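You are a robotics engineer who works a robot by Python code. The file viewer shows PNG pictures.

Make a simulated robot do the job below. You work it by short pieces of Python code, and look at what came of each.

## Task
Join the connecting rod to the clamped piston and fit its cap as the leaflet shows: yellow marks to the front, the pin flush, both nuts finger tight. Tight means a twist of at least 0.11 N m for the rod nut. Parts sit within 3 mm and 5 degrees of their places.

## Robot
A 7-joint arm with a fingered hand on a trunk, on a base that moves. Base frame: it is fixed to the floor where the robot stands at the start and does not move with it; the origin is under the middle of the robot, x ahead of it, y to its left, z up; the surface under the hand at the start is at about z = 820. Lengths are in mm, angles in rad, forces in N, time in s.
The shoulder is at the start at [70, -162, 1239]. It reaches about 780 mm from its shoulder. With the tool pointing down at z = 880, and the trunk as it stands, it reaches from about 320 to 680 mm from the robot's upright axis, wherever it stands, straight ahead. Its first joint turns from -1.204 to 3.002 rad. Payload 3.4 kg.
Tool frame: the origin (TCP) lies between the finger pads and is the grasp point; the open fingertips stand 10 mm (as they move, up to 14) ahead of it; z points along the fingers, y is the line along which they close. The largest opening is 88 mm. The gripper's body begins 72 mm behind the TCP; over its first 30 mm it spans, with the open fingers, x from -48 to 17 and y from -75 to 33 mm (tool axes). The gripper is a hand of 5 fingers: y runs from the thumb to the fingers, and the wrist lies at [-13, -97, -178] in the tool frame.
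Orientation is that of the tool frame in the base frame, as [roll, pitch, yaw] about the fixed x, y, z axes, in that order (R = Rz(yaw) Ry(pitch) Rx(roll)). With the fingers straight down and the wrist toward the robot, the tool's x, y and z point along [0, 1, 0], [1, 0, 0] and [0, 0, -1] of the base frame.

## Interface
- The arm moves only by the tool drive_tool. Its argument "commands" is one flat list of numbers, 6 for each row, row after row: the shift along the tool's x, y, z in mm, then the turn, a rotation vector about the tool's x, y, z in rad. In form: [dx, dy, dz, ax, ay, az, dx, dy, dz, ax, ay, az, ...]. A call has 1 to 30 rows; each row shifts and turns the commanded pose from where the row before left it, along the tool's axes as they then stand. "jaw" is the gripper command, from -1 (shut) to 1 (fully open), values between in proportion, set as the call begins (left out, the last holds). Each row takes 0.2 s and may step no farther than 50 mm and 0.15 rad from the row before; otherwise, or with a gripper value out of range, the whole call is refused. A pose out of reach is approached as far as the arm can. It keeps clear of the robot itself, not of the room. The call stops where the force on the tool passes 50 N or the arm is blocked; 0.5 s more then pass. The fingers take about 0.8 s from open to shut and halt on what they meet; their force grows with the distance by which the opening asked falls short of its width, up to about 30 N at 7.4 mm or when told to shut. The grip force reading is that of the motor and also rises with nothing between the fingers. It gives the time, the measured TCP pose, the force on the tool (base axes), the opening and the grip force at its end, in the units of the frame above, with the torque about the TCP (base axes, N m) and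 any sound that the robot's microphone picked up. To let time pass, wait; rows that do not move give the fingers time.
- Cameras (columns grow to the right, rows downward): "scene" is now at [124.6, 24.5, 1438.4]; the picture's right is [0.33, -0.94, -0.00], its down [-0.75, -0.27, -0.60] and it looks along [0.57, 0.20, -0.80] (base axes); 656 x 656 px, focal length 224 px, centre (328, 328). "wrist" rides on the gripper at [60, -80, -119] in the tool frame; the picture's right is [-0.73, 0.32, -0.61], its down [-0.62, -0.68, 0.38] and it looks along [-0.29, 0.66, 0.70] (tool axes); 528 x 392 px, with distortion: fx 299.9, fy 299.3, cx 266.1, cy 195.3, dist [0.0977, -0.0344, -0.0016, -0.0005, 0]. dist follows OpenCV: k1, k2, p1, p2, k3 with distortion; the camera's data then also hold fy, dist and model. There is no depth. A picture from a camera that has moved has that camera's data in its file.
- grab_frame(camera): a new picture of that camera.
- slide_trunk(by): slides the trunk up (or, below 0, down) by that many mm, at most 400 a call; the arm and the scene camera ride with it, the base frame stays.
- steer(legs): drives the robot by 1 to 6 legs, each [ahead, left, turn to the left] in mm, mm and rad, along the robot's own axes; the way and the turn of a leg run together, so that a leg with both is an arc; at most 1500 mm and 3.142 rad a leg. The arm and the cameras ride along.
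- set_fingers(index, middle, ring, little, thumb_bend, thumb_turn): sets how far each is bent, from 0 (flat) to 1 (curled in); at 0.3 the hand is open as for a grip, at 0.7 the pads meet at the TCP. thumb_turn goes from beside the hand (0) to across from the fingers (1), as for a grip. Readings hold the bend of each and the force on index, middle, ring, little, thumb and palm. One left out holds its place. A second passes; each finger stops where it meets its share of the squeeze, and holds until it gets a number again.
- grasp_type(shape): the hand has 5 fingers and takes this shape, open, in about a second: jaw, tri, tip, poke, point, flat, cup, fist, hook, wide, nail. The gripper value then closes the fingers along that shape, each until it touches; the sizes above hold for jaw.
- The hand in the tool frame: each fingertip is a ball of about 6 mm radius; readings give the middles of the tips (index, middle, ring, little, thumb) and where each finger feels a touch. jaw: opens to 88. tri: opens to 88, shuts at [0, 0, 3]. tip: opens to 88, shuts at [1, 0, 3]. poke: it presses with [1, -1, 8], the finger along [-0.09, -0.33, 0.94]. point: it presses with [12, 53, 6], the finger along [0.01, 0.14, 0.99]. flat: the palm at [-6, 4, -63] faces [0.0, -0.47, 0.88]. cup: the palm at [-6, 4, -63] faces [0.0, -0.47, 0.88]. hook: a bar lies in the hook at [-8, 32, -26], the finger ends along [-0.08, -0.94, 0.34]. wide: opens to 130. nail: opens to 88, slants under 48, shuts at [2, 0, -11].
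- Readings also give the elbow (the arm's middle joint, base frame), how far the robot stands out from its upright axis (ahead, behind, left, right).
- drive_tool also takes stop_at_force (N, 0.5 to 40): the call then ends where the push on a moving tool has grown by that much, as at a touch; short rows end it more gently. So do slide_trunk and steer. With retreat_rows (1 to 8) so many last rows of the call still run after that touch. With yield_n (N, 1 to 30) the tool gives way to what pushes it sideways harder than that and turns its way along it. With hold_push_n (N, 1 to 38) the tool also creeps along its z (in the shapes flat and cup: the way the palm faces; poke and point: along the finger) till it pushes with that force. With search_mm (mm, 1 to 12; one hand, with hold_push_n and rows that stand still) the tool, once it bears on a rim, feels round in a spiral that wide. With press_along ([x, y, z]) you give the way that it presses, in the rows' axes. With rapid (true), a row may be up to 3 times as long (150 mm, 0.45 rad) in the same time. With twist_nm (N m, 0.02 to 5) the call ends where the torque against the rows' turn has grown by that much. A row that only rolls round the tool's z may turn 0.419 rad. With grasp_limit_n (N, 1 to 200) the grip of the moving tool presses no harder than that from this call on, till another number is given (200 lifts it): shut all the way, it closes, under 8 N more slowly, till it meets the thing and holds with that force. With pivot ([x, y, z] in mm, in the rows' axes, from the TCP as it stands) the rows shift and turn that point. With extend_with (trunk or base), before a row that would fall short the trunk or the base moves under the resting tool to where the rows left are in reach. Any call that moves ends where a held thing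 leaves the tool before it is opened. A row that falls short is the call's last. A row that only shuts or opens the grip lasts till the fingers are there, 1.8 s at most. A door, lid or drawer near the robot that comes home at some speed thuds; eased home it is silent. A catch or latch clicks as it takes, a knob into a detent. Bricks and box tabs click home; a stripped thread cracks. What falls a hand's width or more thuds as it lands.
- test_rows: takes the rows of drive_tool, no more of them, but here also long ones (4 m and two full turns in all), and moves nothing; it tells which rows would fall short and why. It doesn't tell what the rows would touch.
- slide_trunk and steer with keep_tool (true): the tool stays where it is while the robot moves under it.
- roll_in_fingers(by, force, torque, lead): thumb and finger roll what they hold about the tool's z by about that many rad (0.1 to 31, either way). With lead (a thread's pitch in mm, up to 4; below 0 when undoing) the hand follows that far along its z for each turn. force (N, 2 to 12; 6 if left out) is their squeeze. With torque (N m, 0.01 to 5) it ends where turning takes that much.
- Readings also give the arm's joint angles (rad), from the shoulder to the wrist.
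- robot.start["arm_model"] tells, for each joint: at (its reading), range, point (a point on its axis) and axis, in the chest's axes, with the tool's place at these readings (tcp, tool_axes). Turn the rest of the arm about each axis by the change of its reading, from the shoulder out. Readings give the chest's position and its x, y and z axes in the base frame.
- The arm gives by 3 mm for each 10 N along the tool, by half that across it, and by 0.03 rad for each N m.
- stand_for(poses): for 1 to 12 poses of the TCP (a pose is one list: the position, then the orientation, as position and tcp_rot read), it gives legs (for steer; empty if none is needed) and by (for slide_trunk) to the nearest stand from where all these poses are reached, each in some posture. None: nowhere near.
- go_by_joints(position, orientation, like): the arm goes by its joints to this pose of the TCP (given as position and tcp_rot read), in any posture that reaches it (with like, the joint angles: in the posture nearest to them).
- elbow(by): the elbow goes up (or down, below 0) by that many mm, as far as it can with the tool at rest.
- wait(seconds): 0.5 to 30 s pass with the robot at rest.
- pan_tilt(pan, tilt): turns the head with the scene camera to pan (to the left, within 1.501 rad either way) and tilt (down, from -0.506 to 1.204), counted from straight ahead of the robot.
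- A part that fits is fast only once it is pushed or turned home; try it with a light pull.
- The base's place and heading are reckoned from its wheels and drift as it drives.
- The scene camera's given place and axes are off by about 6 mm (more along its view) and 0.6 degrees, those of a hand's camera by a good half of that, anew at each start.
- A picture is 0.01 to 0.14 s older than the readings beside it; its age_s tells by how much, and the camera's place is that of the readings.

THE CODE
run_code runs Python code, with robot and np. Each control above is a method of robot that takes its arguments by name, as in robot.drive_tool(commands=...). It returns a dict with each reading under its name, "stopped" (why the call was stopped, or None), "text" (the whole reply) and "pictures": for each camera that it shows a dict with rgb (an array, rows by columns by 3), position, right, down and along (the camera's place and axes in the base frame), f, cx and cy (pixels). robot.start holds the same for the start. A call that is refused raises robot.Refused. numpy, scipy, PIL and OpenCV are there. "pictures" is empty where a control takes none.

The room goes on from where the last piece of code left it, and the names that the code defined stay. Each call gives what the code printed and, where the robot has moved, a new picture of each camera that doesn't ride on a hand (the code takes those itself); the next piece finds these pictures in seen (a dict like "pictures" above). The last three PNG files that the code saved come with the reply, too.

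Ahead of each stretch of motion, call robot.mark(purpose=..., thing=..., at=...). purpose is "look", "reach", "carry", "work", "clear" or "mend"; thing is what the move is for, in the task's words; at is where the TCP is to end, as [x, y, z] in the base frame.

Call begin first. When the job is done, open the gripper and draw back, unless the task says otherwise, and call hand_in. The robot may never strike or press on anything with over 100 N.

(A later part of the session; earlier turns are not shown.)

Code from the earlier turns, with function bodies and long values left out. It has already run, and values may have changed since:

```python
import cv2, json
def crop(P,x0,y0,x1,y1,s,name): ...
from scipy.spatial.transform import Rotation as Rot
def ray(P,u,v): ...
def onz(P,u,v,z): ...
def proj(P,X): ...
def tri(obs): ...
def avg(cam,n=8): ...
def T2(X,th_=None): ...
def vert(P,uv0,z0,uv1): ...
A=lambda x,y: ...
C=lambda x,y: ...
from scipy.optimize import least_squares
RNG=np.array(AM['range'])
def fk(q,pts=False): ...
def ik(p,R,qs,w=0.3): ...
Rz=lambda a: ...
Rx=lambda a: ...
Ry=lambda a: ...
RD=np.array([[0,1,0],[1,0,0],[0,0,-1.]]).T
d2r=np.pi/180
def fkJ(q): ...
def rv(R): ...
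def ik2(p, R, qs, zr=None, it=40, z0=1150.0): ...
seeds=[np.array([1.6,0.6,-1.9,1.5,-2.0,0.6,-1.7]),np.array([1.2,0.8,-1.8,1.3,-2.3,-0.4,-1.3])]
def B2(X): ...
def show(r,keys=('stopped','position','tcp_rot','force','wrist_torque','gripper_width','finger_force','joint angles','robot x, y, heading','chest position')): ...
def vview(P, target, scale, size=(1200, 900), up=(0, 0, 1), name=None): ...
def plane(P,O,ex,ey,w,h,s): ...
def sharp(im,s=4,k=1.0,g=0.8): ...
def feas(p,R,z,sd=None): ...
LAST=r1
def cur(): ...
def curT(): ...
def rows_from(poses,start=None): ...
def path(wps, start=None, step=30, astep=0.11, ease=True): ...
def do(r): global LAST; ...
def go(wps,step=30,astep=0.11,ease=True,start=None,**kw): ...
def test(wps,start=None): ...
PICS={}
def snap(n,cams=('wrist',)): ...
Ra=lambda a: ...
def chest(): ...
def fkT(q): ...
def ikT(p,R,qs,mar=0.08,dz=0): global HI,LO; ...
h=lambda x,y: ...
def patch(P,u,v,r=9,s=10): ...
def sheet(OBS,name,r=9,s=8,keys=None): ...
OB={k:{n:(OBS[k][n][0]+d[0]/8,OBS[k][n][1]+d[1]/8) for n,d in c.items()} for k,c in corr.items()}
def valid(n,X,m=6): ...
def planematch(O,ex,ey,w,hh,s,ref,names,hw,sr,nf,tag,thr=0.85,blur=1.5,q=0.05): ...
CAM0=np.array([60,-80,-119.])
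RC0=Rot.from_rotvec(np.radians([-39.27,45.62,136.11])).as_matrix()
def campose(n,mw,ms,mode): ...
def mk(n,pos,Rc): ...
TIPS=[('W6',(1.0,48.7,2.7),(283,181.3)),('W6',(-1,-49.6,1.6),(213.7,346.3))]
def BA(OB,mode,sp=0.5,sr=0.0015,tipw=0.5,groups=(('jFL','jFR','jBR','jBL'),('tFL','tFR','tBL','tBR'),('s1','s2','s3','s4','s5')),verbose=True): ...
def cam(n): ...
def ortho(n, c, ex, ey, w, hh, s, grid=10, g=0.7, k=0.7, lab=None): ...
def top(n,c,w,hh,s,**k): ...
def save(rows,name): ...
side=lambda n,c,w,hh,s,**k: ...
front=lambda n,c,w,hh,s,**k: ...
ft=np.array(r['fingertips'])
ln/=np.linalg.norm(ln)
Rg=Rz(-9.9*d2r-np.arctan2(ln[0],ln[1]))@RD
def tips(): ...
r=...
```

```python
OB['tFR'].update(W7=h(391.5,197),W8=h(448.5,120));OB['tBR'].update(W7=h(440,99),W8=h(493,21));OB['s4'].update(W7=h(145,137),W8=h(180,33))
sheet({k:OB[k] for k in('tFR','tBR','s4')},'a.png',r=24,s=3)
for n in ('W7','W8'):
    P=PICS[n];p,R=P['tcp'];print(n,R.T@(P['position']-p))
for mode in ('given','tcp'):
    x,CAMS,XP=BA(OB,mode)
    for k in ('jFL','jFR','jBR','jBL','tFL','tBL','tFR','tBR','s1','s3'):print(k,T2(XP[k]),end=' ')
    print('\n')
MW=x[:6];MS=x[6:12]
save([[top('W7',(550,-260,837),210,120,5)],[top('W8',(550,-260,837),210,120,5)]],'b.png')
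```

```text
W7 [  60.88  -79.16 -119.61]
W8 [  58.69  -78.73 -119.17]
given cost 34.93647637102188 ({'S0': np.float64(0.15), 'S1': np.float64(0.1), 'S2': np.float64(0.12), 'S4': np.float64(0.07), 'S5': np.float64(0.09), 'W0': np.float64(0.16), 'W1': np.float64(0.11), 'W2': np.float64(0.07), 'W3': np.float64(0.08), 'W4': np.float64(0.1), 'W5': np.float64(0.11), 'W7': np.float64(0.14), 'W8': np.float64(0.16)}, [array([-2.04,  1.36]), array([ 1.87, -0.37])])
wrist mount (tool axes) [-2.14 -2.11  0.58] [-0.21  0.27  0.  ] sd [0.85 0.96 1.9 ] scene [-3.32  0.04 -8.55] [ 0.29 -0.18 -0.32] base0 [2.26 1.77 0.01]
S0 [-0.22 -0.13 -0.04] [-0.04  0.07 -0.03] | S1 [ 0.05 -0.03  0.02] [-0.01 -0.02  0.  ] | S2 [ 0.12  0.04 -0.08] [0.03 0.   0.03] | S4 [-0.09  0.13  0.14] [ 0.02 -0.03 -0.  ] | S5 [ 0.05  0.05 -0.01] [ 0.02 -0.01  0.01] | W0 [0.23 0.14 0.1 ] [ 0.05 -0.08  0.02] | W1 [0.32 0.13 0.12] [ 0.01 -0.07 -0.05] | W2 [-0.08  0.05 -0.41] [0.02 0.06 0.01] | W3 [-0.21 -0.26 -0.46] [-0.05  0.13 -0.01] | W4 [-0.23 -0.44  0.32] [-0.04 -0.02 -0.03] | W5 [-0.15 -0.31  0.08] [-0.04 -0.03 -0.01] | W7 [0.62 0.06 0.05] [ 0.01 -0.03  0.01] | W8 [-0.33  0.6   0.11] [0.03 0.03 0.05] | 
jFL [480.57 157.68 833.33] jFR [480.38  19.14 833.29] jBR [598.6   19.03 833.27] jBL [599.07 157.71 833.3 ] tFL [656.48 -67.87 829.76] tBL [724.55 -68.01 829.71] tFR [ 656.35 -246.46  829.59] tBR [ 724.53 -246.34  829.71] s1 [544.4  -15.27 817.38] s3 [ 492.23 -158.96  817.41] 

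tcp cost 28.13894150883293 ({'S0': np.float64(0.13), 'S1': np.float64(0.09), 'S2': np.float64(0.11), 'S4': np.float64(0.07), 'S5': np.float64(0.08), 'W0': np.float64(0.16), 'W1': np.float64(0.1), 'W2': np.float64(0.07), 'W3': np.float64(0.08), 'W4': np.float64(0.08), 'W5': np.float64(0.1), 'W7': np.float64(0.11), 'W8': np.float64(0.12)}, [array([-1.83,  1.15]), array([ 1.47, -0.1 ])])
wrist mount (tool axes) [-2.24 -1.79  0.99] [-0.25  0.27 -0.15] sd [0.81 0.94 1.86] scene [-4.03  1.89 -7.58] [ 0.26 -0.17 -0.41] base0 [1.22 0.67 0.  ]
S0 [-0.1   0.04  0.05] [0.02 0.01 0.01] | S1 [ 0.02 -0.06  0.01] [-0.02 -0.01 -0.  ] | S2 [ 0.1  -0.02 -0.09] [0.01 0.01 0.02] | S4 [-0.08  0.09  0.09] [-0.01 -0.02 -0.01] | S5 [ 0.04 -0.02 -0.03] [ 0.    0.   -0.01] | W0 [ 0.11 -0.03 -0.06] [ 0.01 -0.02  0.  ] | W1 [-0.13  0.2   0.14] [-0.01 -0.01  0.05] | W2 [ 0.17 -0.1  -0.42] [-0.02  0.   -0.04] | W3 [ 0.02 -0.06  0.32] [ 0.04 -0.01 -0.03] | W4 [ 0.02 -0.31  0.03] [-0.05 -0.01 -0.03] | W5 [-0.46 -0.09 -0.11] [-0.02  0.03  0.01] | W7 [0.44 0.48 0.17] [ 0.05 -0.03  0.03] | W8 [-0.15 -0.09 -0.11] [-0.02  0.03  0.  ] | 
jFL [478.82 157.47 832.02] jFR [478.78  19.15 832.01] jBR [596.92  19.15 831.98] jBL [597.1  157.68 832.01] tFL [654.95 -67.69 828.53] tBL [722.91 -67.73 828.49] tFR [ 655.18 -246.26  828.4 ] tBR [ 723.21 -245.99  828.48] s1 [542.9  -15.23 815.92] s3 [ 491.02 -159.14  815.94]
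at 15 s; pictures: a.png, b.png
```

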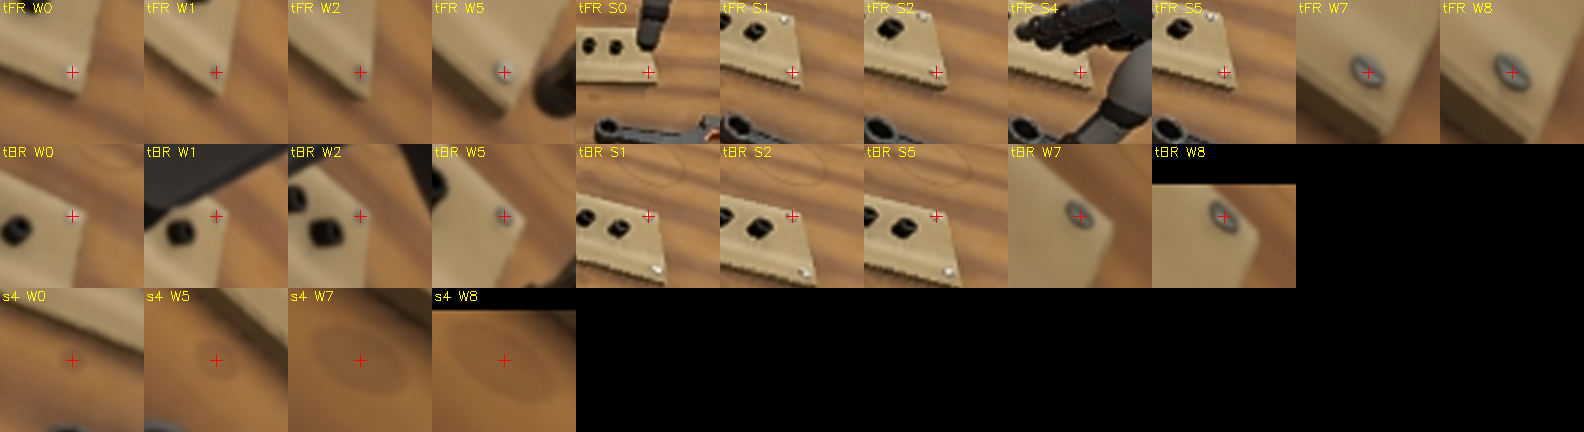

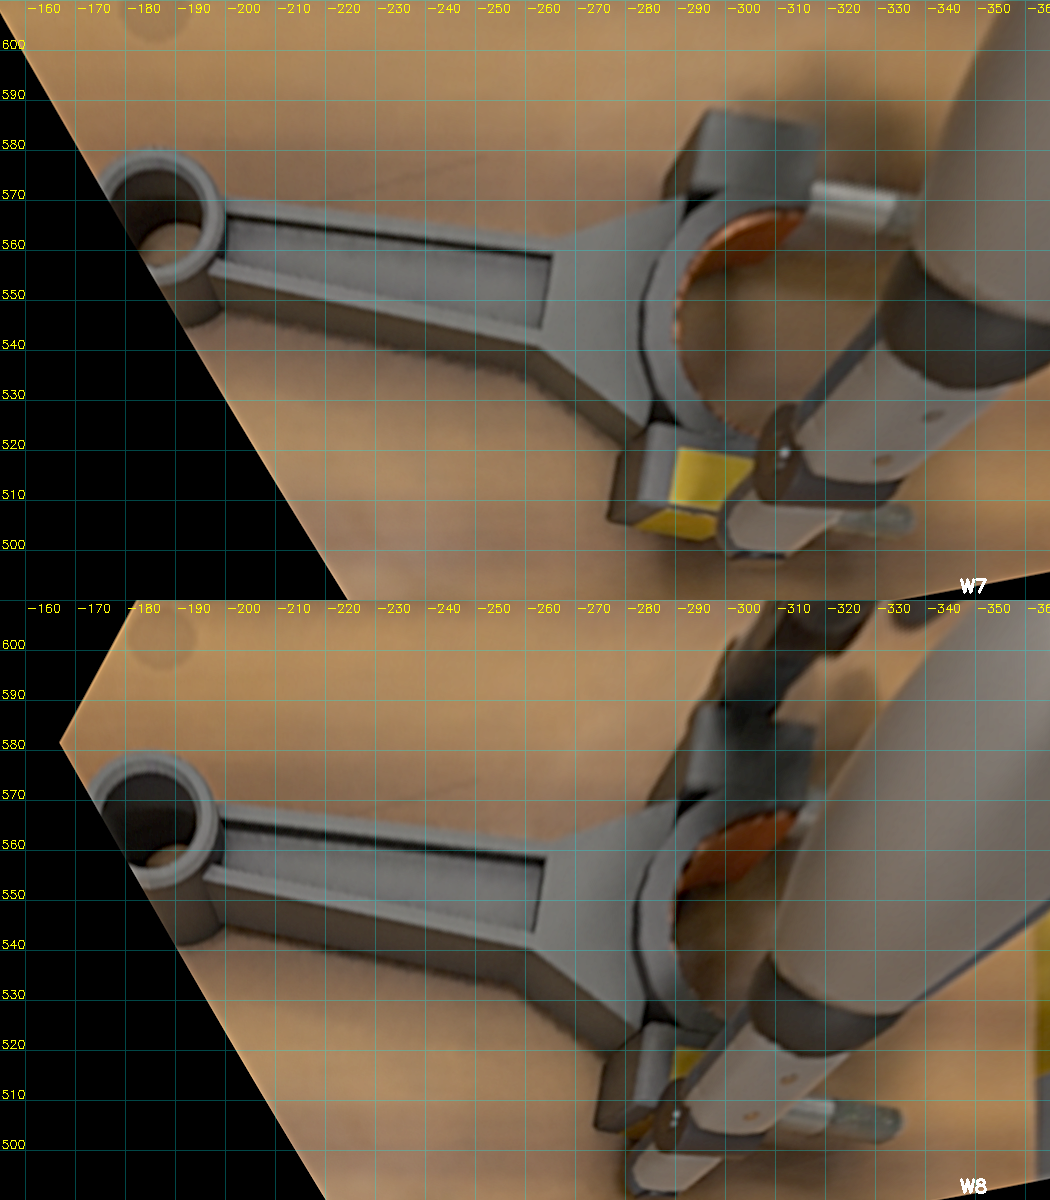

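```python
import inspect
MPRI=dict(mean=np.array([0,-5.5,-3.5]),sd=np.array([4,.6,.6]))
def BA(OB,mode,sp=0.5,sr=0.0015,tipw=0.5,groups=(('jFL','jFR','jBR','jBL'),('tFL','tFR','tBL','tBR'),('s1','s2','s3','s4','s5')),verbose=True):
    names=sorted({n for o in OB.values() for n in o});keys=list(OB)
    X0=np.array([tri([(PICS[n],*uv) for n,uv in OB[k].items()])[0] for k in keys])
    idx={n:[i for i,k in enumerate(keys) if n in OB[k]] for n in names};UV={n:np.array([OB[keys[i]][n] for i in idx[n]]) for n in names}
    N=len(names)
    def cams(x):
        out={}
        for j,n in enumerate(names):
            pos,Rc=campose(n,x[:6],x[6:12],mode);d=x[15+6*j:21+6*j]
            pos=pos+d[:3];Rc=Rot.from_rotvec(d[3:]).as_matrix()@Rc
            if n[1:]=='0': pos=Rz(x[14])@pos+[x[12],x[13],0];Rc=Rz(x[14])@Rc
            out[n]=mk(n,pos,Rc)
        return out
    def f(x,det=False):
        C=cams(x);X=x[15+6*N:].reshape(-1,3);res=[];dd={}
        for n in names:
            e=proj(C[n],X[idx[n]])-UV[n];res.append(e.ravel()/0.3);dd[n]=float(np.sqrt((e**2).mean()).round(2))
        D=x[15:15+6*N].reshape(N,6);res+=[(D[:,:3]/sp).ravel(),(D[:,3:]/sr).ravel(),(RC0@x[:3]-MPRI['mean'])/MPRI['sd'],x[3:6]/.008,x[6:9]/10,x[9:12]/.012,x[12:14]/6,x[14:15]/.01]
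        for g in groups:
            z=X[[keys.index(k) for k in g if k in keys],2];res.append((z-z.mean())/0.2)
        te=[]
        for n,t,uv in TIPS:
            Pt=mk(n,CAM0+RC0@x[:3],RC0@Rot.from_rotvec(x[3:6]).as_matrix());e=proj(Pt,t)[0]-uv;res.append(e*tipw);te.append(e)
        if det:return dd,te
        return np.concatenate(res)
    x0=np.r_[np.zeros(15+6*N),X0.ravel()]
    r=least_squares(f,x0,loss='soft_l1',f_scale=2,x_scale='jac',max_nfev=30);x=r.x
    if verbose:
        sd=np.sqrt(np.diag(np.linalg.inv(r.jac.T@r.jac)))
        print(mode,'cost',r.cost,f(x,True));print('wrist mount (tool axes)',RC0@x[:3],np.degrees(x[3:6]),'sd',sd[:3],'scene',x[6:9],np.degrees(x[9:12]),'base0',x[12:15])
        for j,n in enumerate(names):print(n,x[15+6*j:18+6*j],np.degrees(x[18+6*j:21+6*j]),end=' | ')
        print()
    return x,cams(x),dict(zip(keys,x[15+6*N:].reshape(-1,3)))
x,CAMS,XP=BA(OB,'tcp');MW=x[:6];MS=x[6:12]
for k in ('jFL','jFR','jBR','jBL','tFL','tBL','tFR','tBR','s1','s3'):print(k,T2(XP[k]),end=' ')
save([[top('W7',(550,-260,842),210,120,5)],[top('W8',(550,-260,842),210,120,5)]],'b.png')
```

```text
tcp cost 37.33575473752049 ({'S0': 0.12, 'S1': 0.09, 'S2': 0.11, 'S4': 0.07, 'S5': 0.08, 'W0': 0.17, 'W1': 0.1, 'W2': 0.07, 'W3': 0.08, 'W4': 0.08, 'W5': 0.09, 'W7': 0.1, 'W8': 0.13}, [array([-3.19,  5.05]), array([ 3.33, -4.51])])
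wrist mount (tool axes) [ 0.89 -5.48 -5.64] [-0.18  0.24 -0.18] sd [0.96 1.13 1.27] scene [ -7.65   0.31 -14.28] [ 0.3  -0.22 -0.46] base0 [ 0.66 -0.72  0.  ]
S0 [-0.1   0.06  0.04] [0.03 0.01 0.01] | S1 [ 0.02 -0.07  0.  ] [-0.02 -0.01 -0.01] | S2 [ 0.1  -0.03 -0.08] [0.01 0.01 0.02] | S4 [-0.07  0.1   0.09] [-0.01 -0.02 -0.01] | S5 [ 0.04 -0.02 -0.02] [ 0.   -0.   -0.01] | W0 [ 0.11 -0.07 -0.13] [ 0.   -0.01  0.  ] | W1 [-0.18 -0.    0.19] [-0.03 -0.    0.03] | W2 [ 0.11 -0.28 -0.29] [-0.04  0.   -0.06] | W3 [-0.03 -0.04  0.31] [ 0.04 -0.01 -0.03] | W4 [-0.06  0.18 -0.13] [0.01 0.03 0.02] | W5 [-0.27  0.03 -0.05] [-0.    0.01  0.02] | W7 [0.47 0.27 0.17] [ 0.03 -0.03  0.01] | W8 [-0.12 -0.29 -0.06] [-0.03  0.02 -0.01] | 
jFL [475.13 160.57 838.97] jFR [475.21  22.31 838.95] jBR [593.31  22.49 838.95] jBL [593.36 160.9  838.96] tFL [651.23 -64.18 835.74] tBL [719.14 -64.11 835.71] tFR [ 651.61 -242.43  835.62] tBR [ 719.54 -242.11  835.68] s1 [539.29 -11.96 823.02] s3 [ 487.62 -155.74  823.05]
at 15 s; pictures: b.png
```

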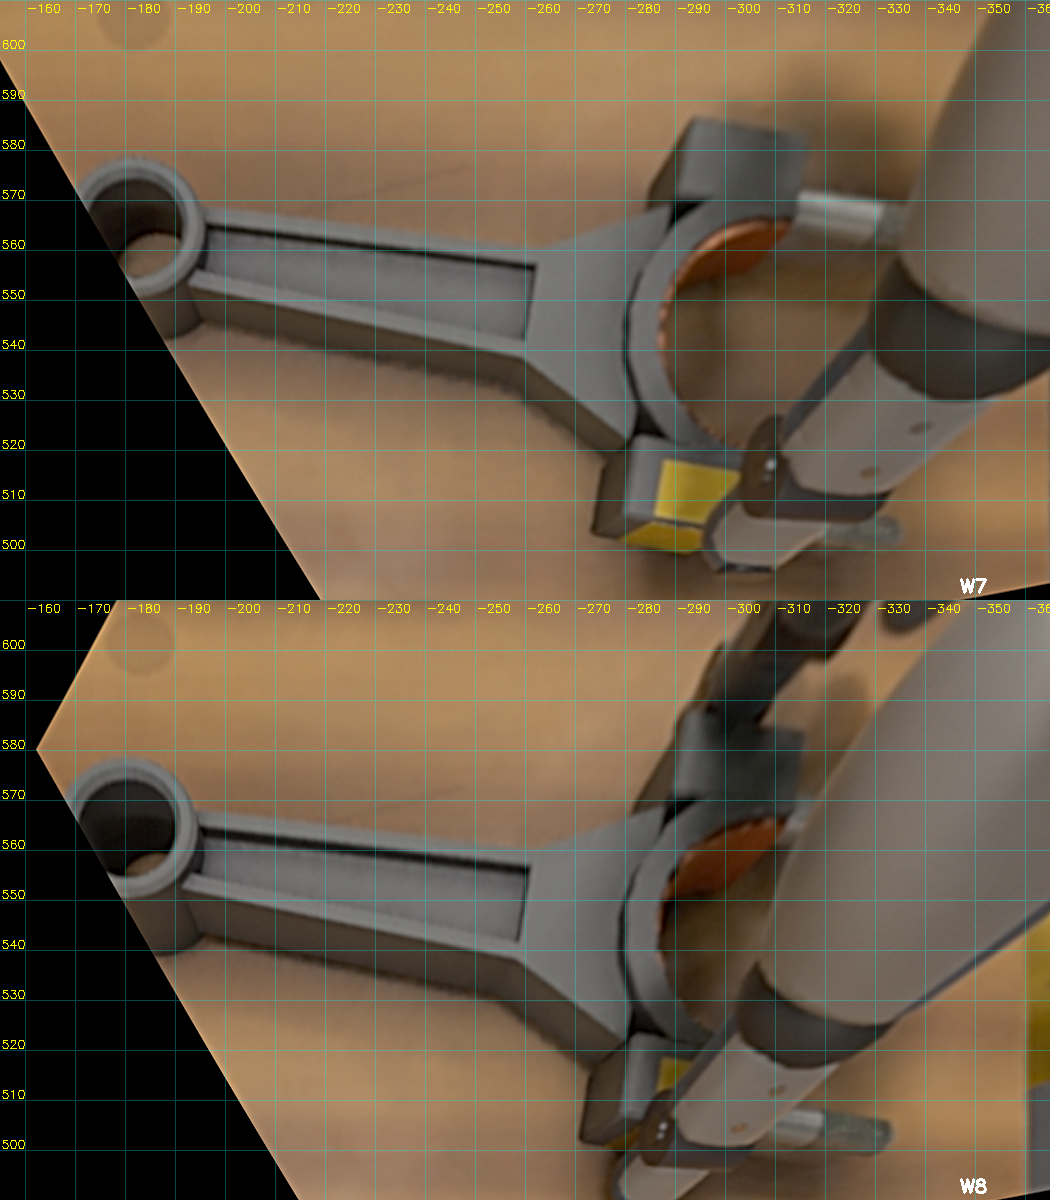

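```python
_ls=least_squares
def least_squares(f,x0,**k):
    k.pop('loss',None);k.pop('f_scale',None);k['max_nfev']=100
    return _ls(f,x0,**k)
x,CAMS,XP=BA(OB,'tcp',tipw=0.3);MW=x[:6];MS=x[6:12]
for k in ('jFL','jFR','jBR','jBL','tFL','tBL','tFR','tBR','s1','s3'):print(k,T2(XP[k]),end=' ')
im=top('W8',(550,-260,842.5),210,120,6)
p,R=curT()
for t in LAST['touch']:
    if t:
        X=p+R@np.array(t);print(X);cv2.drawMarker(im,(int((-155-X[1])*6),int((610-X[0])*6)),(255,0,0),0,14,2)
save([[im]],'b.png')
```

```text
tcp cost 29.658899186987586 ({'S0': 0.12, 'S1': 0.09, 'S2': 0.11, 'S4': 0.07, 'S5': 0.08, 'W0': 0.17, 'W1': 0.1, 'W2': 0.07, 'W3': 0.08, 'W4': 0.08, 'W5': 0.1, 'W7': 0.1, 'W8': 0.13}, [array([-2.23,  3.21]), array([ 3.91, -4.86])])
wrist mount (tool axes) [ 0.06 -5.07 -3.49] [-0.2   0.25 -0.16] sd [0.91 0.84 0.69] scene [ -6.92   1.43 -12.48] [ 0.3  -0.2  -0.44] base0 [ 0.83 -0.49  0.  ]
S0 [-0.11  0.05  0.04] [0.02 0.01 0.01] | S1 [ 0.02 -0.07  0.  ] [-0.02 -0.01 -0.01] | S2 [ 0.11 -0.03 -0.09] [0.01 0.01 0.02] | S4 [-0.08  0.1   0.09] [-0.01 -0.02 -0.01] | S5 [ 0.04 -0.02 -0.02] [ 0.   -0.   -0.01] | W0 [ 0.12 -0.06 -0.13] [ 0.   -0.01  0.  ] | W1 [-0.16  0.12  0.19] [-0.02 -0.    0.03] | W2 [ 0.13 -0.18 -0.32] [-0.03  0.   -0.05] | W3 [-0.01 -0.02  0.32] [ 0.04 -0.01 -0.03] | W4 [-0.04  0.05 -0.08] [-0.01  0.01  0.01] | W5 [-0.34  0.03 -0.07] [0.   0.02 0.02] | W7 [0.45 0.3  0.17] [ 0.03 -0.03  0.02] | W8 [-0.13 -0.26 -0.08] [-0.03  0.03 -0.01] | 
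jFL [475.59 159.79 836.75] jFR [475.62  21.51 836.74] jBR [593.74  21.63 836.72] jBL [593.84 160.07 836.74] tFL [651.67 -65.1  833.47] tBL [719.61 -65.07 833.44] tFR [ 651.97 -243.41  833.35] tBR [ 719.92 -243.11  833.41] s1 [539.71 -12.79 820.77] s3 [ 487.95 -156.6   820.8 ] [ 583.16 -300.9   842.14]
[ 504.22 -290.24  843.26]
at 15 s; pictures: b.png
```

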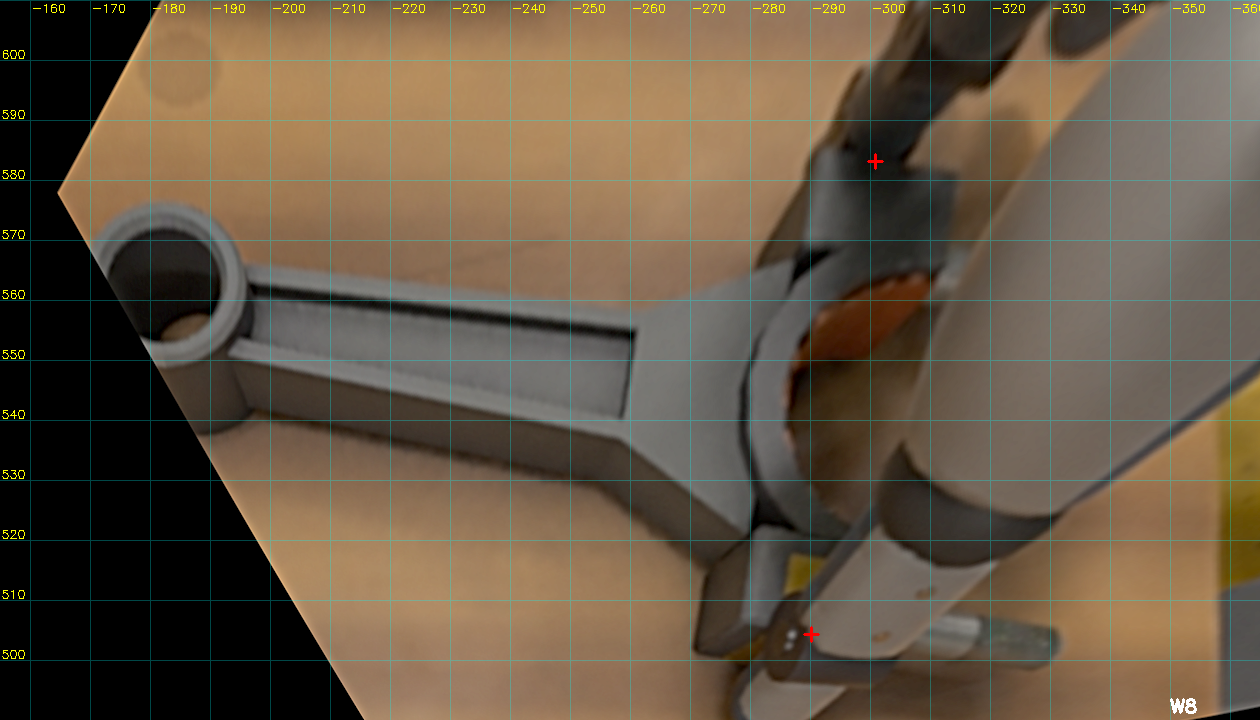

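```python
p8,R8=curT();CP=np.array([3.4,-1,-11.2])
ax_r=np.array([np.sin(9.9*d2r),np.cos(9.9*d2r),0])  # toward small end
C8=p8+R8@CP;PIV=C8+127.5*ax_r-[0,0,22]
def arc(phi):
    c,s=np.cos(phi*d2r),np.sin(phi*d2r);return PIV-ax_r*(127.5*c-22*s)+np.array([0,0,127.5*s+22*c])
robot.mark(purpose='carry',thing='connecting rod',at=B2([539.7,84,985]).tolist())
r=go([(arc(a)-R8@CP,R8) for a in (6,12)],step=8);print(r['fingertips'])
snap('9',('wrist','scene'));crop(PICS['W9'],0,0,528,392,2,'a.png');crop(PICS['S9'],480,320,656,450,6,'b.png')
```

```text
stop: stopped in row 5: the held thing left the tool; the commanded pose is now the measured one | pos [ 545.96 -292.8   856.3 ] rot(deg vs down) [ -0.01  -0.09 -11.29] | F [-0.72  0.67  0.5 ] T [-0.02  0.02 -0.01] | w 65.4 gf 0.0 [0.0, 0.0, 0.0, 0.0, 0.1, 0.1] | q [1.737, 1.318, -2.138, 1.625, -2.046, 0.634, -2.33] chest z 1135.6 t 17.1
    joints allow a turn about the tool's z of : [1.745, -0.175]
    stopped in row 5 : the held thing left the tool; the commanded pose is now the measured one
[[5.8, 49.8, 1.5], [-10.2, 74.7, -3.9], [-25.9, 70.3, -9.9], [-42.1, 59.1, -25.4], [-0.4, -30.1, 5.1]]
at 17 s; pictures: scene, a.png, b.png
```

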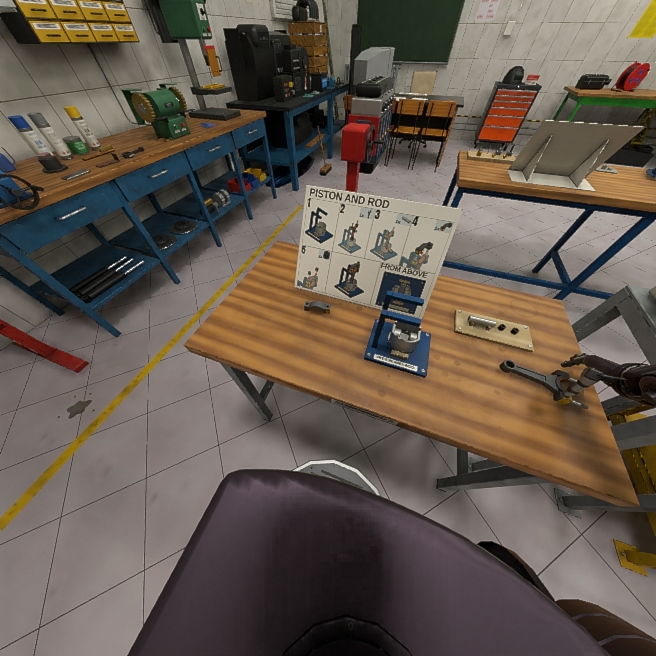

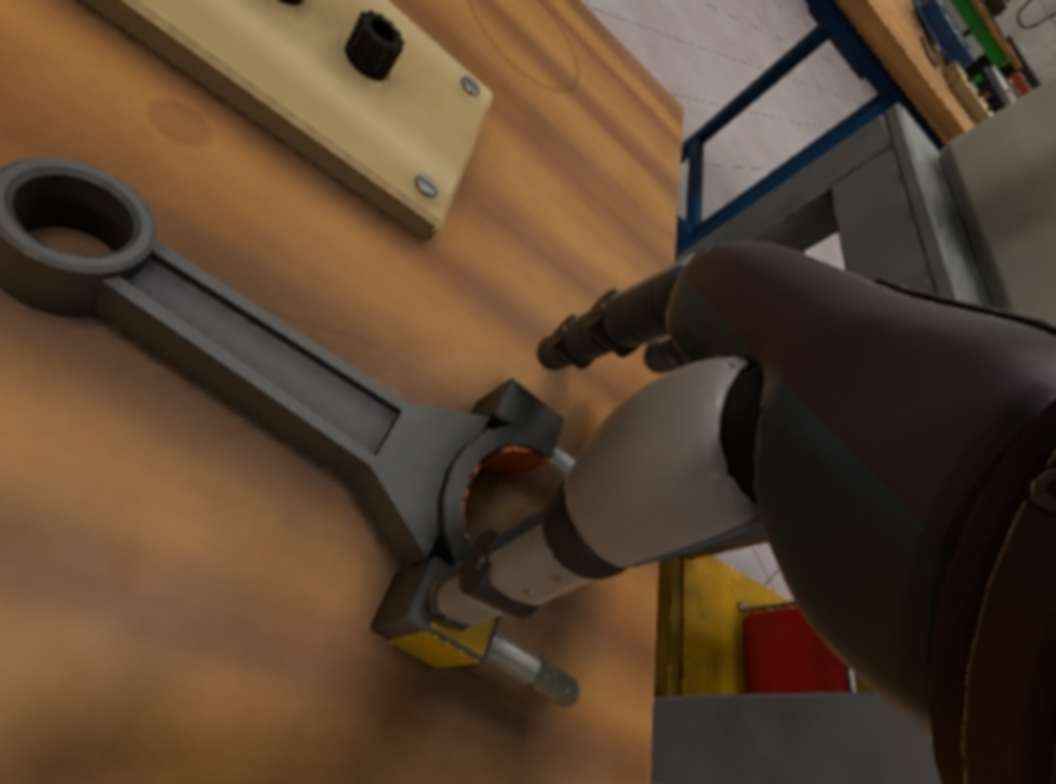

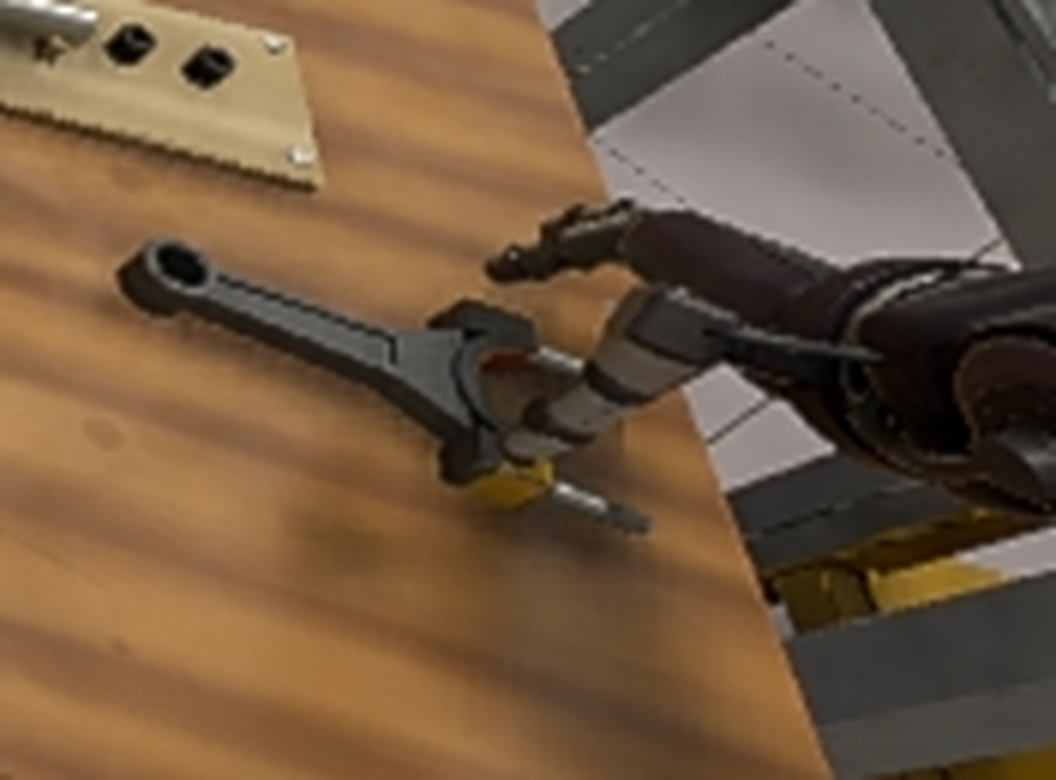

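```python
save([[top('W9',(550,-260,842.5),210,120,6)]],'a.png')
LO=RNG[:,0]+0.1;HI=RNG[:,1]-0.1;LO[3]=0.4
for hd in (-1.0,-0.7,-0.4,0):
  for v in (200,300,400,500,600):
    out=[]
    for a in (-60,-70,-80,-90):
        pr=Rz(-hd)@(np.array([540,86,1000])-[40,v,0]);best=min((ik2(pr,Rz(-hd)@Ra(a),s,(950,1350)) for s in seeds),key=lambda r:round(r[2]))
        out.append('%3d/%4d'%(best[2],best[1]))
    print(hd,v,' '.join(out))
print('flipped, from the right')
for p,a in (((540,-150,834),-30),((540,-150,834),-45),((540,86,935),45),((540,86,935),60),((540,86,985),60),((540,-20,985),60)):
    print(p,a,ikT(p,Ra(a),[1.5,0.6,-1.9,1.6,-2.0,0.8,-1.7]))
```

```text
-1.0 200 121/ 950 135/ 950 148/ 950 167/ 950
-1.0 300  70/ 950  82/ 950  95/ 950 108/ 950
-1.0 400  26/ 950  33/ 950  43/ 950  54/ 950
-1.0 500   0/1132   0/1089   0/1032   5/ 977
-1.0 600   0/1158   0/1128   0/1095   0/1037
-0.7 200  66/ 950  84/ 950 102/ 950 120/ 950
-0.7 300   9/ 950  27/ 950  46/ 950  65/ 950
-0.7 400   0/1192   0/1100   0/ 989  12/ 950
-0.7 500   0/1186   0/1173   0/1132   0/1021
-0.7 600   0/1168   0/1157   0/1144   0/1090
-0.4 200  18/ 950  41/ 950  63/ 950  85/ 950
-0.4 300   0/1150   0/1038   6/ 950  31/ 950
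-0.4 400   0/1138   0/1023   9/ 950  41/ 950
-0.4 500   0/1197   0/1070   0/ 956  26/ 950
-0.4 600   0/1184   0/1172   0/1104   0/ 997
0 200  33/ 950  59/ 950  82/ 950 103/ 950
0 300  57/ 950  87/ 950 113/1350 121/1350
0 400  53/1350  81/1350 104/1350  99/1350
0 500  24/1290  46/1350  69/1350  77/1350
0 600   0/1159   5/1075  24/1003  55/ 965
flipped, from the right
(540, -150, 834) -30 (array([ 1.7 ,  0.86, -2.28,  1.97, -2.6 ,  1.27, -1.8 ]), np.float64(0.1518918803013981))
(540, -150, 834) -45 (array([ 1.77,  0.64, -2.49,  1.88, -2.54,  1.33, -1.75]), np.float64(20.019901487964606))
(540, 86, 935) 45 (array([ 1.44,  0.95, -1.72,  2.06, -2.39,  0.54, -1.33]), np.float64(0.16194755225052307))
(540, 86, 935) 60 (array([ 1.21,  1.  , -1.56,  2.  , -2.46,  0.28, -1.27]), np.float64(0.05653917352733363))
(540, 86, 985) 60 (array([ 1.38,  1.03, -1.6 ,  2.06, -2.28,  0.34, -1.33]), np.float64(0.07216168070627267))
(540, -20, 985) 60 (array([ 1.47,  1.27, -1.71,  1.94, -1.03,  0.26, -2.61]), np.float64(0.12103584928383125))
at 17 s; pictures: a.png
```

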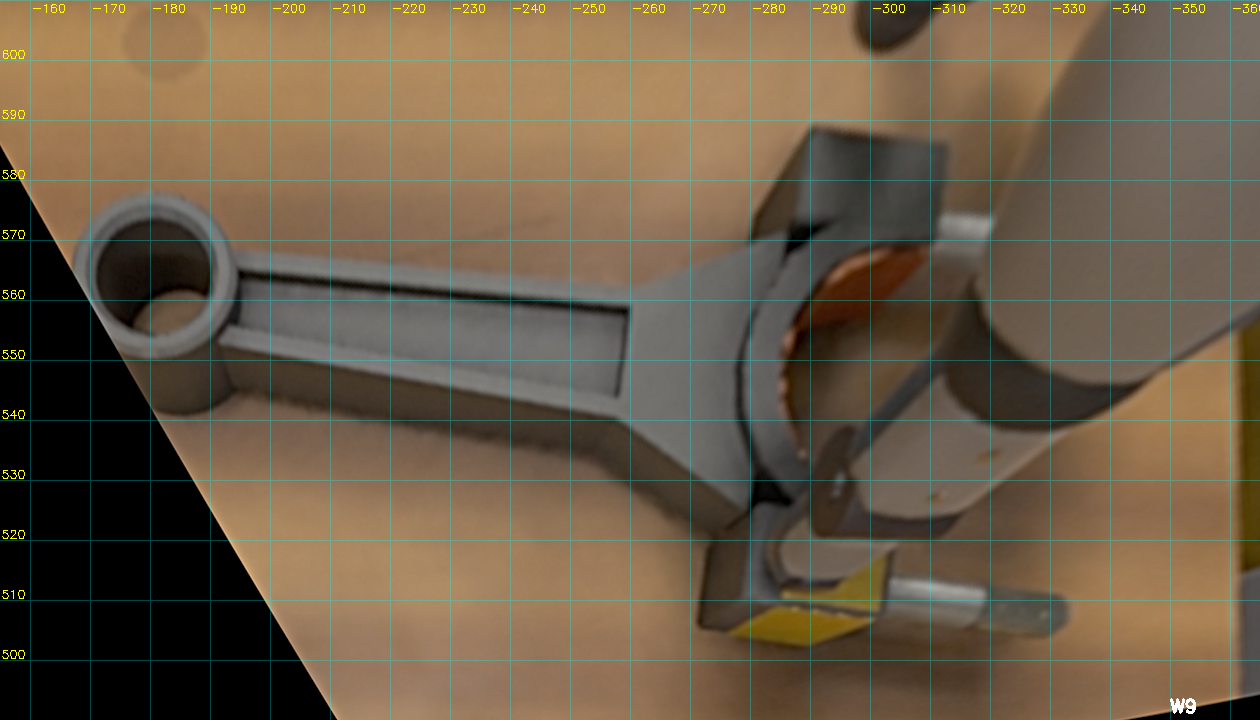

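```python
Rg=Rz(-11.8*d2r)@RD
tg=np.array([548.3,-295,0])-Rg@np.array([3,-5,0]);print(tg)
robot.mark(purpose='mend',thing='connecting rod',at=B2([tg[0],tg[1],830.5]).tolist())
r=do(robot.set_fingers(index=0.28,thumb_bend=0.12));print(r['fingertips'],r['bend'])
r=go([((tg[0],tg[1],853),Rg)],step=10,grasp_limit_n=200);print(r['fingertips'],r['bend']);print(tips())
```

```text
[ 552.58 -298.96    0.  ]
stop: None | pos [ 545.87 -292.77  856.1 ] rot(deg vs down) [ -0.01  -0.09 -11.29] | F [ 0.28 -0.41  0.1 ] T [-0.03 -0.01 -0.03] | w 95.7 gf 0.1 [0.1, 0.1, 0.0, 0.0, 0.0, 0.0] | q [1.737, 1.316, -2.138, 1.625, -2.046, 0.632, -2.33] chest z 1135.6 t 18.3
    mean force : [0.22, -0.09, 0.07]
[[4.9, 47.6, 3.6], [-10.2, 74.7, -3.9], [-25.9, 70.3, -9.9], [-42.1, 59.1, -25.4], [-1.7, -61.6, -4.6]] [0.3, 0.12, 0.12, 0.09, 0.06, 1.0]
stop: None | pos [ 554.62 -299.33  851.4 ] rot(deg vs down) [  0.23   0.01 -11.75] | F [-0.19  0.06  0.5 ] T [-0.01  0.03  0.03] | w 95.7 gf 0.1 [0.0, 0.0, 0.0, 0.0, 0.0, 0.0] | q [1.721, 1.29, -2.14, 1.567, -2.009, 0.607, -2.358] chest z 1135.6 t 18.9
    joints allow a turn about the tool's z of : [1.92, -0.175]
[[4.9, 47.6, 3.6], [-10.2, 74.7, -3.9], [-25.9, 70.3, -9.9], [-41.4, 57.9, -23.9], [-1.7, -61.6, -4.6]] [0.3, 0.12, 0.12, 0.12, 0.06, 1.0]
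[[ 602.22 -304.21  847.79]
 [ 625.68 -324.54  855.21]
 [ 618.18 -339.04  861.15]
 [ 602.88 -351.75  875.1 ]
 [ 493.96 -288.48  856.03]]
at 19 s; pictures: scene
```

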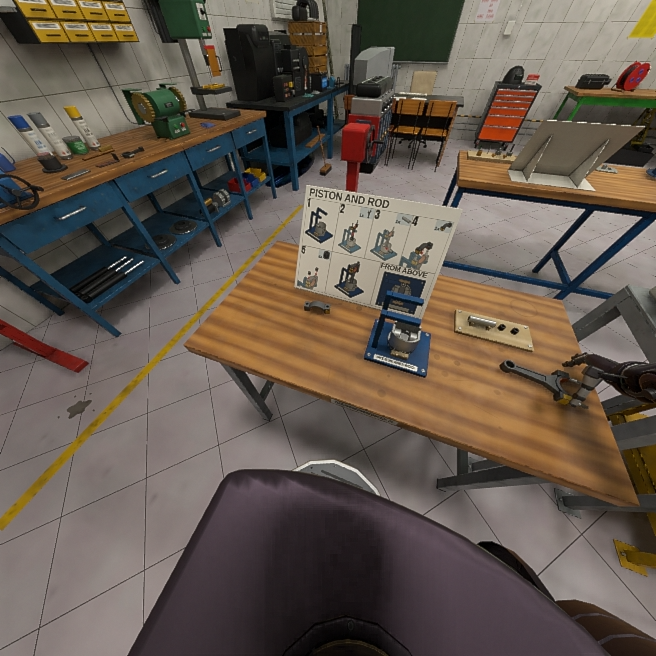

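```python
r=go([((tg[0]-0.5,tg[1],831.5),Rg)],step=7,stop_at_force=4);print(r['fingertips'],r['bend']);print(tips())
r=do(robot.set_fingers(index=0.7,thumb_bend=0.7));print(r['fingertips'],r['bend'])
snap('10',('wrist',));crop(PICS['W10'],0,0,528,392,2,'a.png')
```

```text
stop: None | pos [ 551.24 -299.66  832.4 ] rot(deg vs down) [ -0.19  -0.19 -11.69] | F [ 0.28 -0.73 -0.4 ] T [-0.02  0.02  0.01] | w 96.0 gf 0.0 [0.2, 0.0, 0.1, 0.1, 0.0, 0.0] | q [1.665, 1.279, -2.142, 1.56, -2.082, 0.564, -2.286] chest z 1135.6 t 20.1
    joints allow a turn about the tool's z of : [1.92, 0.0]
[[5.0, 49.7, 2.2], [-10.2, 74.7, -3.9], [-25.9, 70.3, -9.9], [-41.4, 57.9, -23.9], [-1.7, -61.6, -4.6]] [0.3, 0.12, 0.12, 0.12, 0.06, 1.0]
[[ 600.92 -304.84  830.36]
 [ 622.31 -324.77  836.6 ]
 [ 614.8  -339.23  842.63]
 [ 599.48 -351.84  856.63]
 [ 490.56 -288.83  836.78]]
stop: None | pos [ 550.7  -299.69  834.9 ] rot(deg vs down) [ -0.06  -0.6  -11.57] | F [-0.92 -0.22  5.3 ] T [ 0.04 -0.07  0.07] | w 77.8 gf 13.7 [13.2, 0.0, 0.0, 0.0, 14.3, 0.0] | q [1.665, 1.281, -2.14, 1.562, -2.084, 0.56, -2.286] chest z 1135.1 t 21.4
    mean force : [-0.61, -0.2, 2.09]
    touch : [[5.9, 45.8, -6.8], None, None, None, [-0.5, -34.0, -7.9]]
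[[6.1, 52.7, 0.9], [-10.2, 74.7, -3.9], [-25.9, 70.3, -9.9], [-41.4, 57.9, -23.9], [-1.1, -40.6, 3.6]] [0.27, 0.12, 0.12, 0.12, 0.0, 1.0]
at 21 s; pictures: scene, a.png
```

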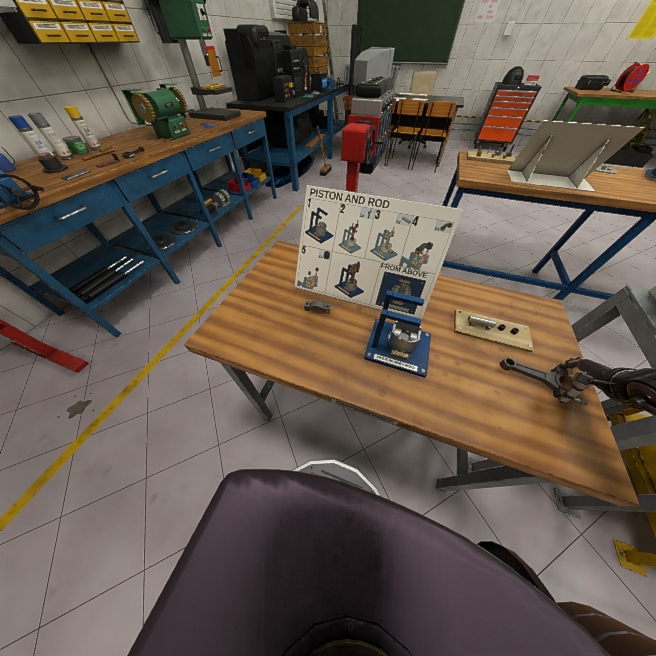

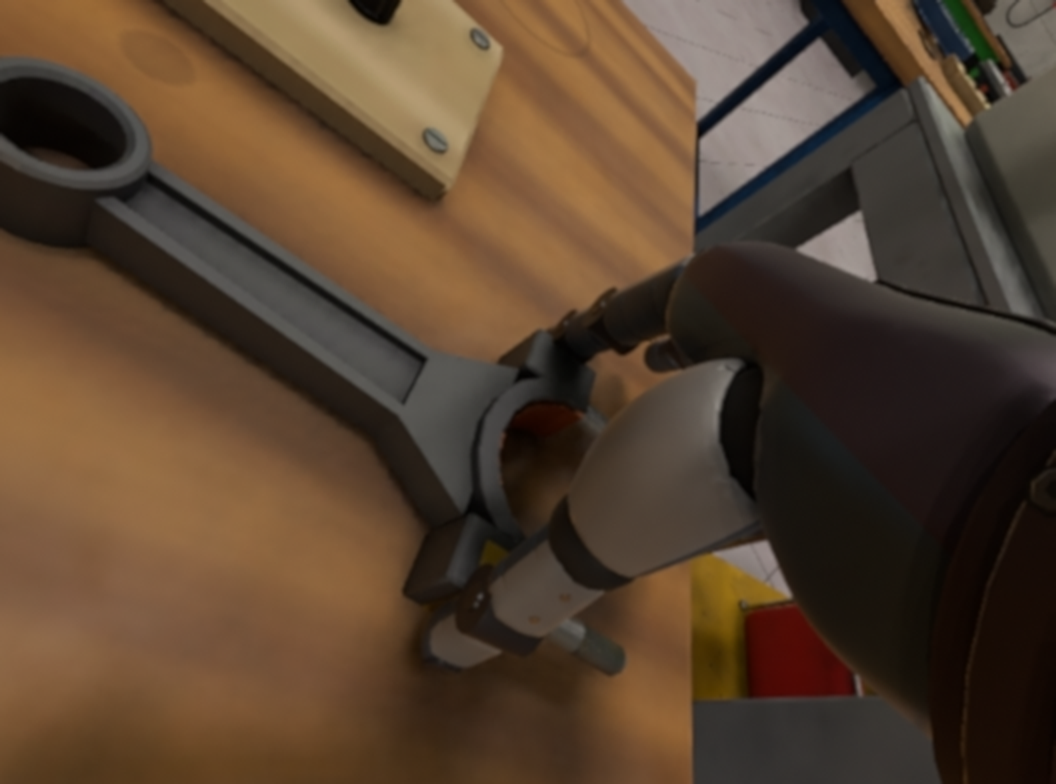

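```python
p8,R8=curT();CP=np.array([2.7,5.9,-7.4])
ax_r=np.array([np.sin(5*d2r),np.cos(5*d2r),0])
C8=p8+R8@CP;PIV=C8+127.5*ax_r-[0,0,22]
robot.mark(purpose='carry',thing='connecting rod',at=B2([539.7,84,985]).tolist())
r=go([(arc(4)-R8@CP+[0,0,1.5],R8)],step=3);print(r['fingertips'])
snap('11',('wrist',));crop(PICS['W11'],0,0,528,392,2,'a.png')
```

```text
stop: None | pos [ 551.37 -298.33  842.1 ] rot(deg vs down) [ -0.2   -0.24 -11.69] | F [-0.13 -0.06 -1.2 ] T [-0.   -0.1   0.03] | w 74.4 gf 9.3 [8.7, 0.1, 0.0, 0.0, 10.2, 0.0] | q [1.686, 1.292, -2.131, 1.581, -2.07, 0.592, -2.304] chest z 1135.1 t 22.9
    touch : [[6.3, 47.9, -0.1], None, None, None, [0.8, -31.9, -7.7]]
    joints allow a turn about the tool's z of : [1.92, -0.175]
[[6.5, 52.1, 1.2], [-10.2, 74.7, -3.9], [-25.9, 70.3, -9.9], [-41.4, 57.9, -23.9], [-0.1, -37.6, 4.1]]
at 23 s; pictures: scene, a.png
```

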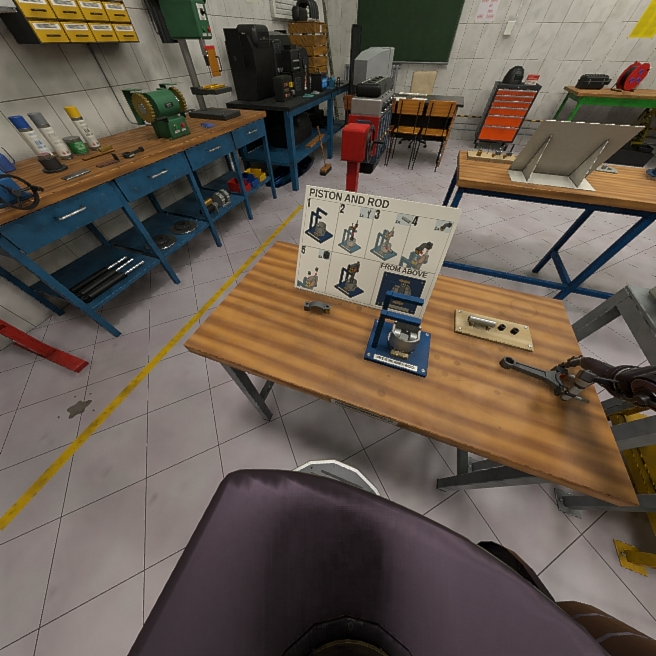

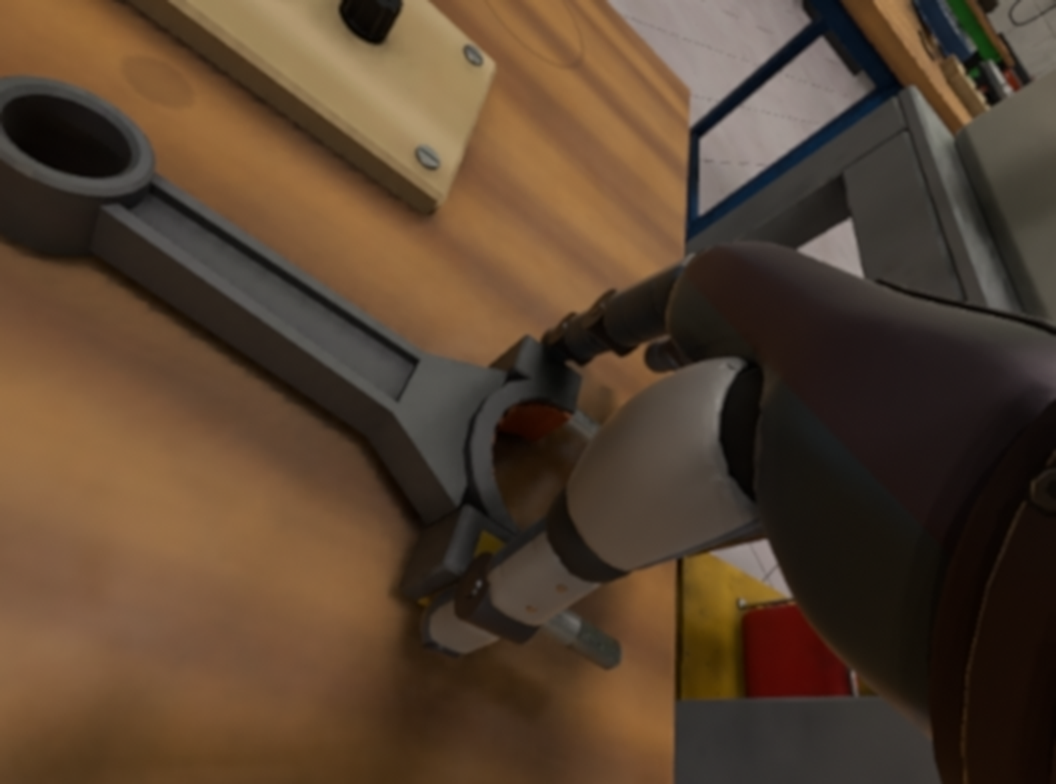

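```python
def toolcam(n):
    return mk(n,CAM0+RC0@MW[:3],RC0@Rot.from_rotvec(MW[3:]).as_matrix())
def toolview(n,x0,yr=(-80,90),zr=(-80,20),s=5):
    im=sharp(plane(toolcam(n),(x0,yr[0],zr[0]),(0,1,0),(0,0,1),yr[1]-yr[0],zr[1]-zr[0],s),4,.7,.5).copy();ov=im.copy()
    for y in range(yr[0],yr[1],10):cv2.line(ov,((y-yr[0])*s,0),((y-yr[0])*s,2000),(0,255,255),1);cv2.putText(im,str(y),((y-yr[0])*s,12),0,.4,(255,255,0),1)
    for z in range(zr[0],zr[1],10):cv2.line(ov,(0,(z-zr[0])*s),(2000,(z-zr[0])*s),(0,255,255),1);cv2.putText(im,str(z),(0,(z-zr[0])*s),0,.4,(255,255,0),1)
    im=cv2.addWeighted(im,.75,ov,.25,0);rd=PICS[n]['read']
    for t in (rd['fingertips'][0],rd['fingertips'][4]):cv2.circle(im,(int((t[1]-yr[0])*s),int((t[2]-zr[0])*s)),6*s,(255,0,0),1)
    for t in rd.get('touch',[]):
        if t:cv2.drawMarker(im,(int((t[1]-yr[0])*s),int((t[2]-zr[0])*s)),(0,255,0),0,10,1)
    cv2.putText(im,n,(40,40),0,.7,(255,255,255),2);return im
save([[toolview('W9',7),toolview('W6',0)],[toolview('W8',0),toolview('W11',0)]],'a.png')
print(LAST['text'])
```

```text
clock: 22.9
position: [618.0, -105.3, 842.1]
tcp_rot: [3.137, 0.003, 1.694]
force: [-0.1, -0.1, -1.2]
wrist_torque: [0.03, -0.1, 0.03]
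gripper_width: 74.4
finger_force: 9.3
shape: fingers
bend: [0.27, 0.12, 0.12, 0.12, 0.0, 1.0]
finger forces: [8.7, 0.1, 0.0, 0.0, 10.2, 0.0]
fingertips: [[6.5, 52.1, 1.2], [-10.2, 74.7, -3.9], [-25.9, 70.3, -9.9], [-41.4, 57.9, -23.9], [-0.1, -37.6, 4.1]]
touch: [[6.3, 47.9, -0.1], -, -, -, [0.8, -31.9, -7.7]]
joint angles: [1.686, 1.292, -2.131, 1.581, -2.07, 0.592, -2.304]
elbow: [308.9, -234.6, 1134.1]
joints allow a turn about the tool's z of: [1.92, -0.175]
trunk travel left (down, up): [-622.0, 318.0]
robot x, y, heading: [-3.4, 136.8, 0.329]
stands out: [593.0, 261.0, 261.0, 517.0]
chest position: [-2.4, 132.7, 1135.1]
chest axes: [[0.9474, 0.32, -0.0006], [-0.32, 0.9474, 0.0026], [0.0014, -0.0023, 1.0]]
head pan, tilt: [0.34, 0.922]
at 23 s; pictures: a.png
```

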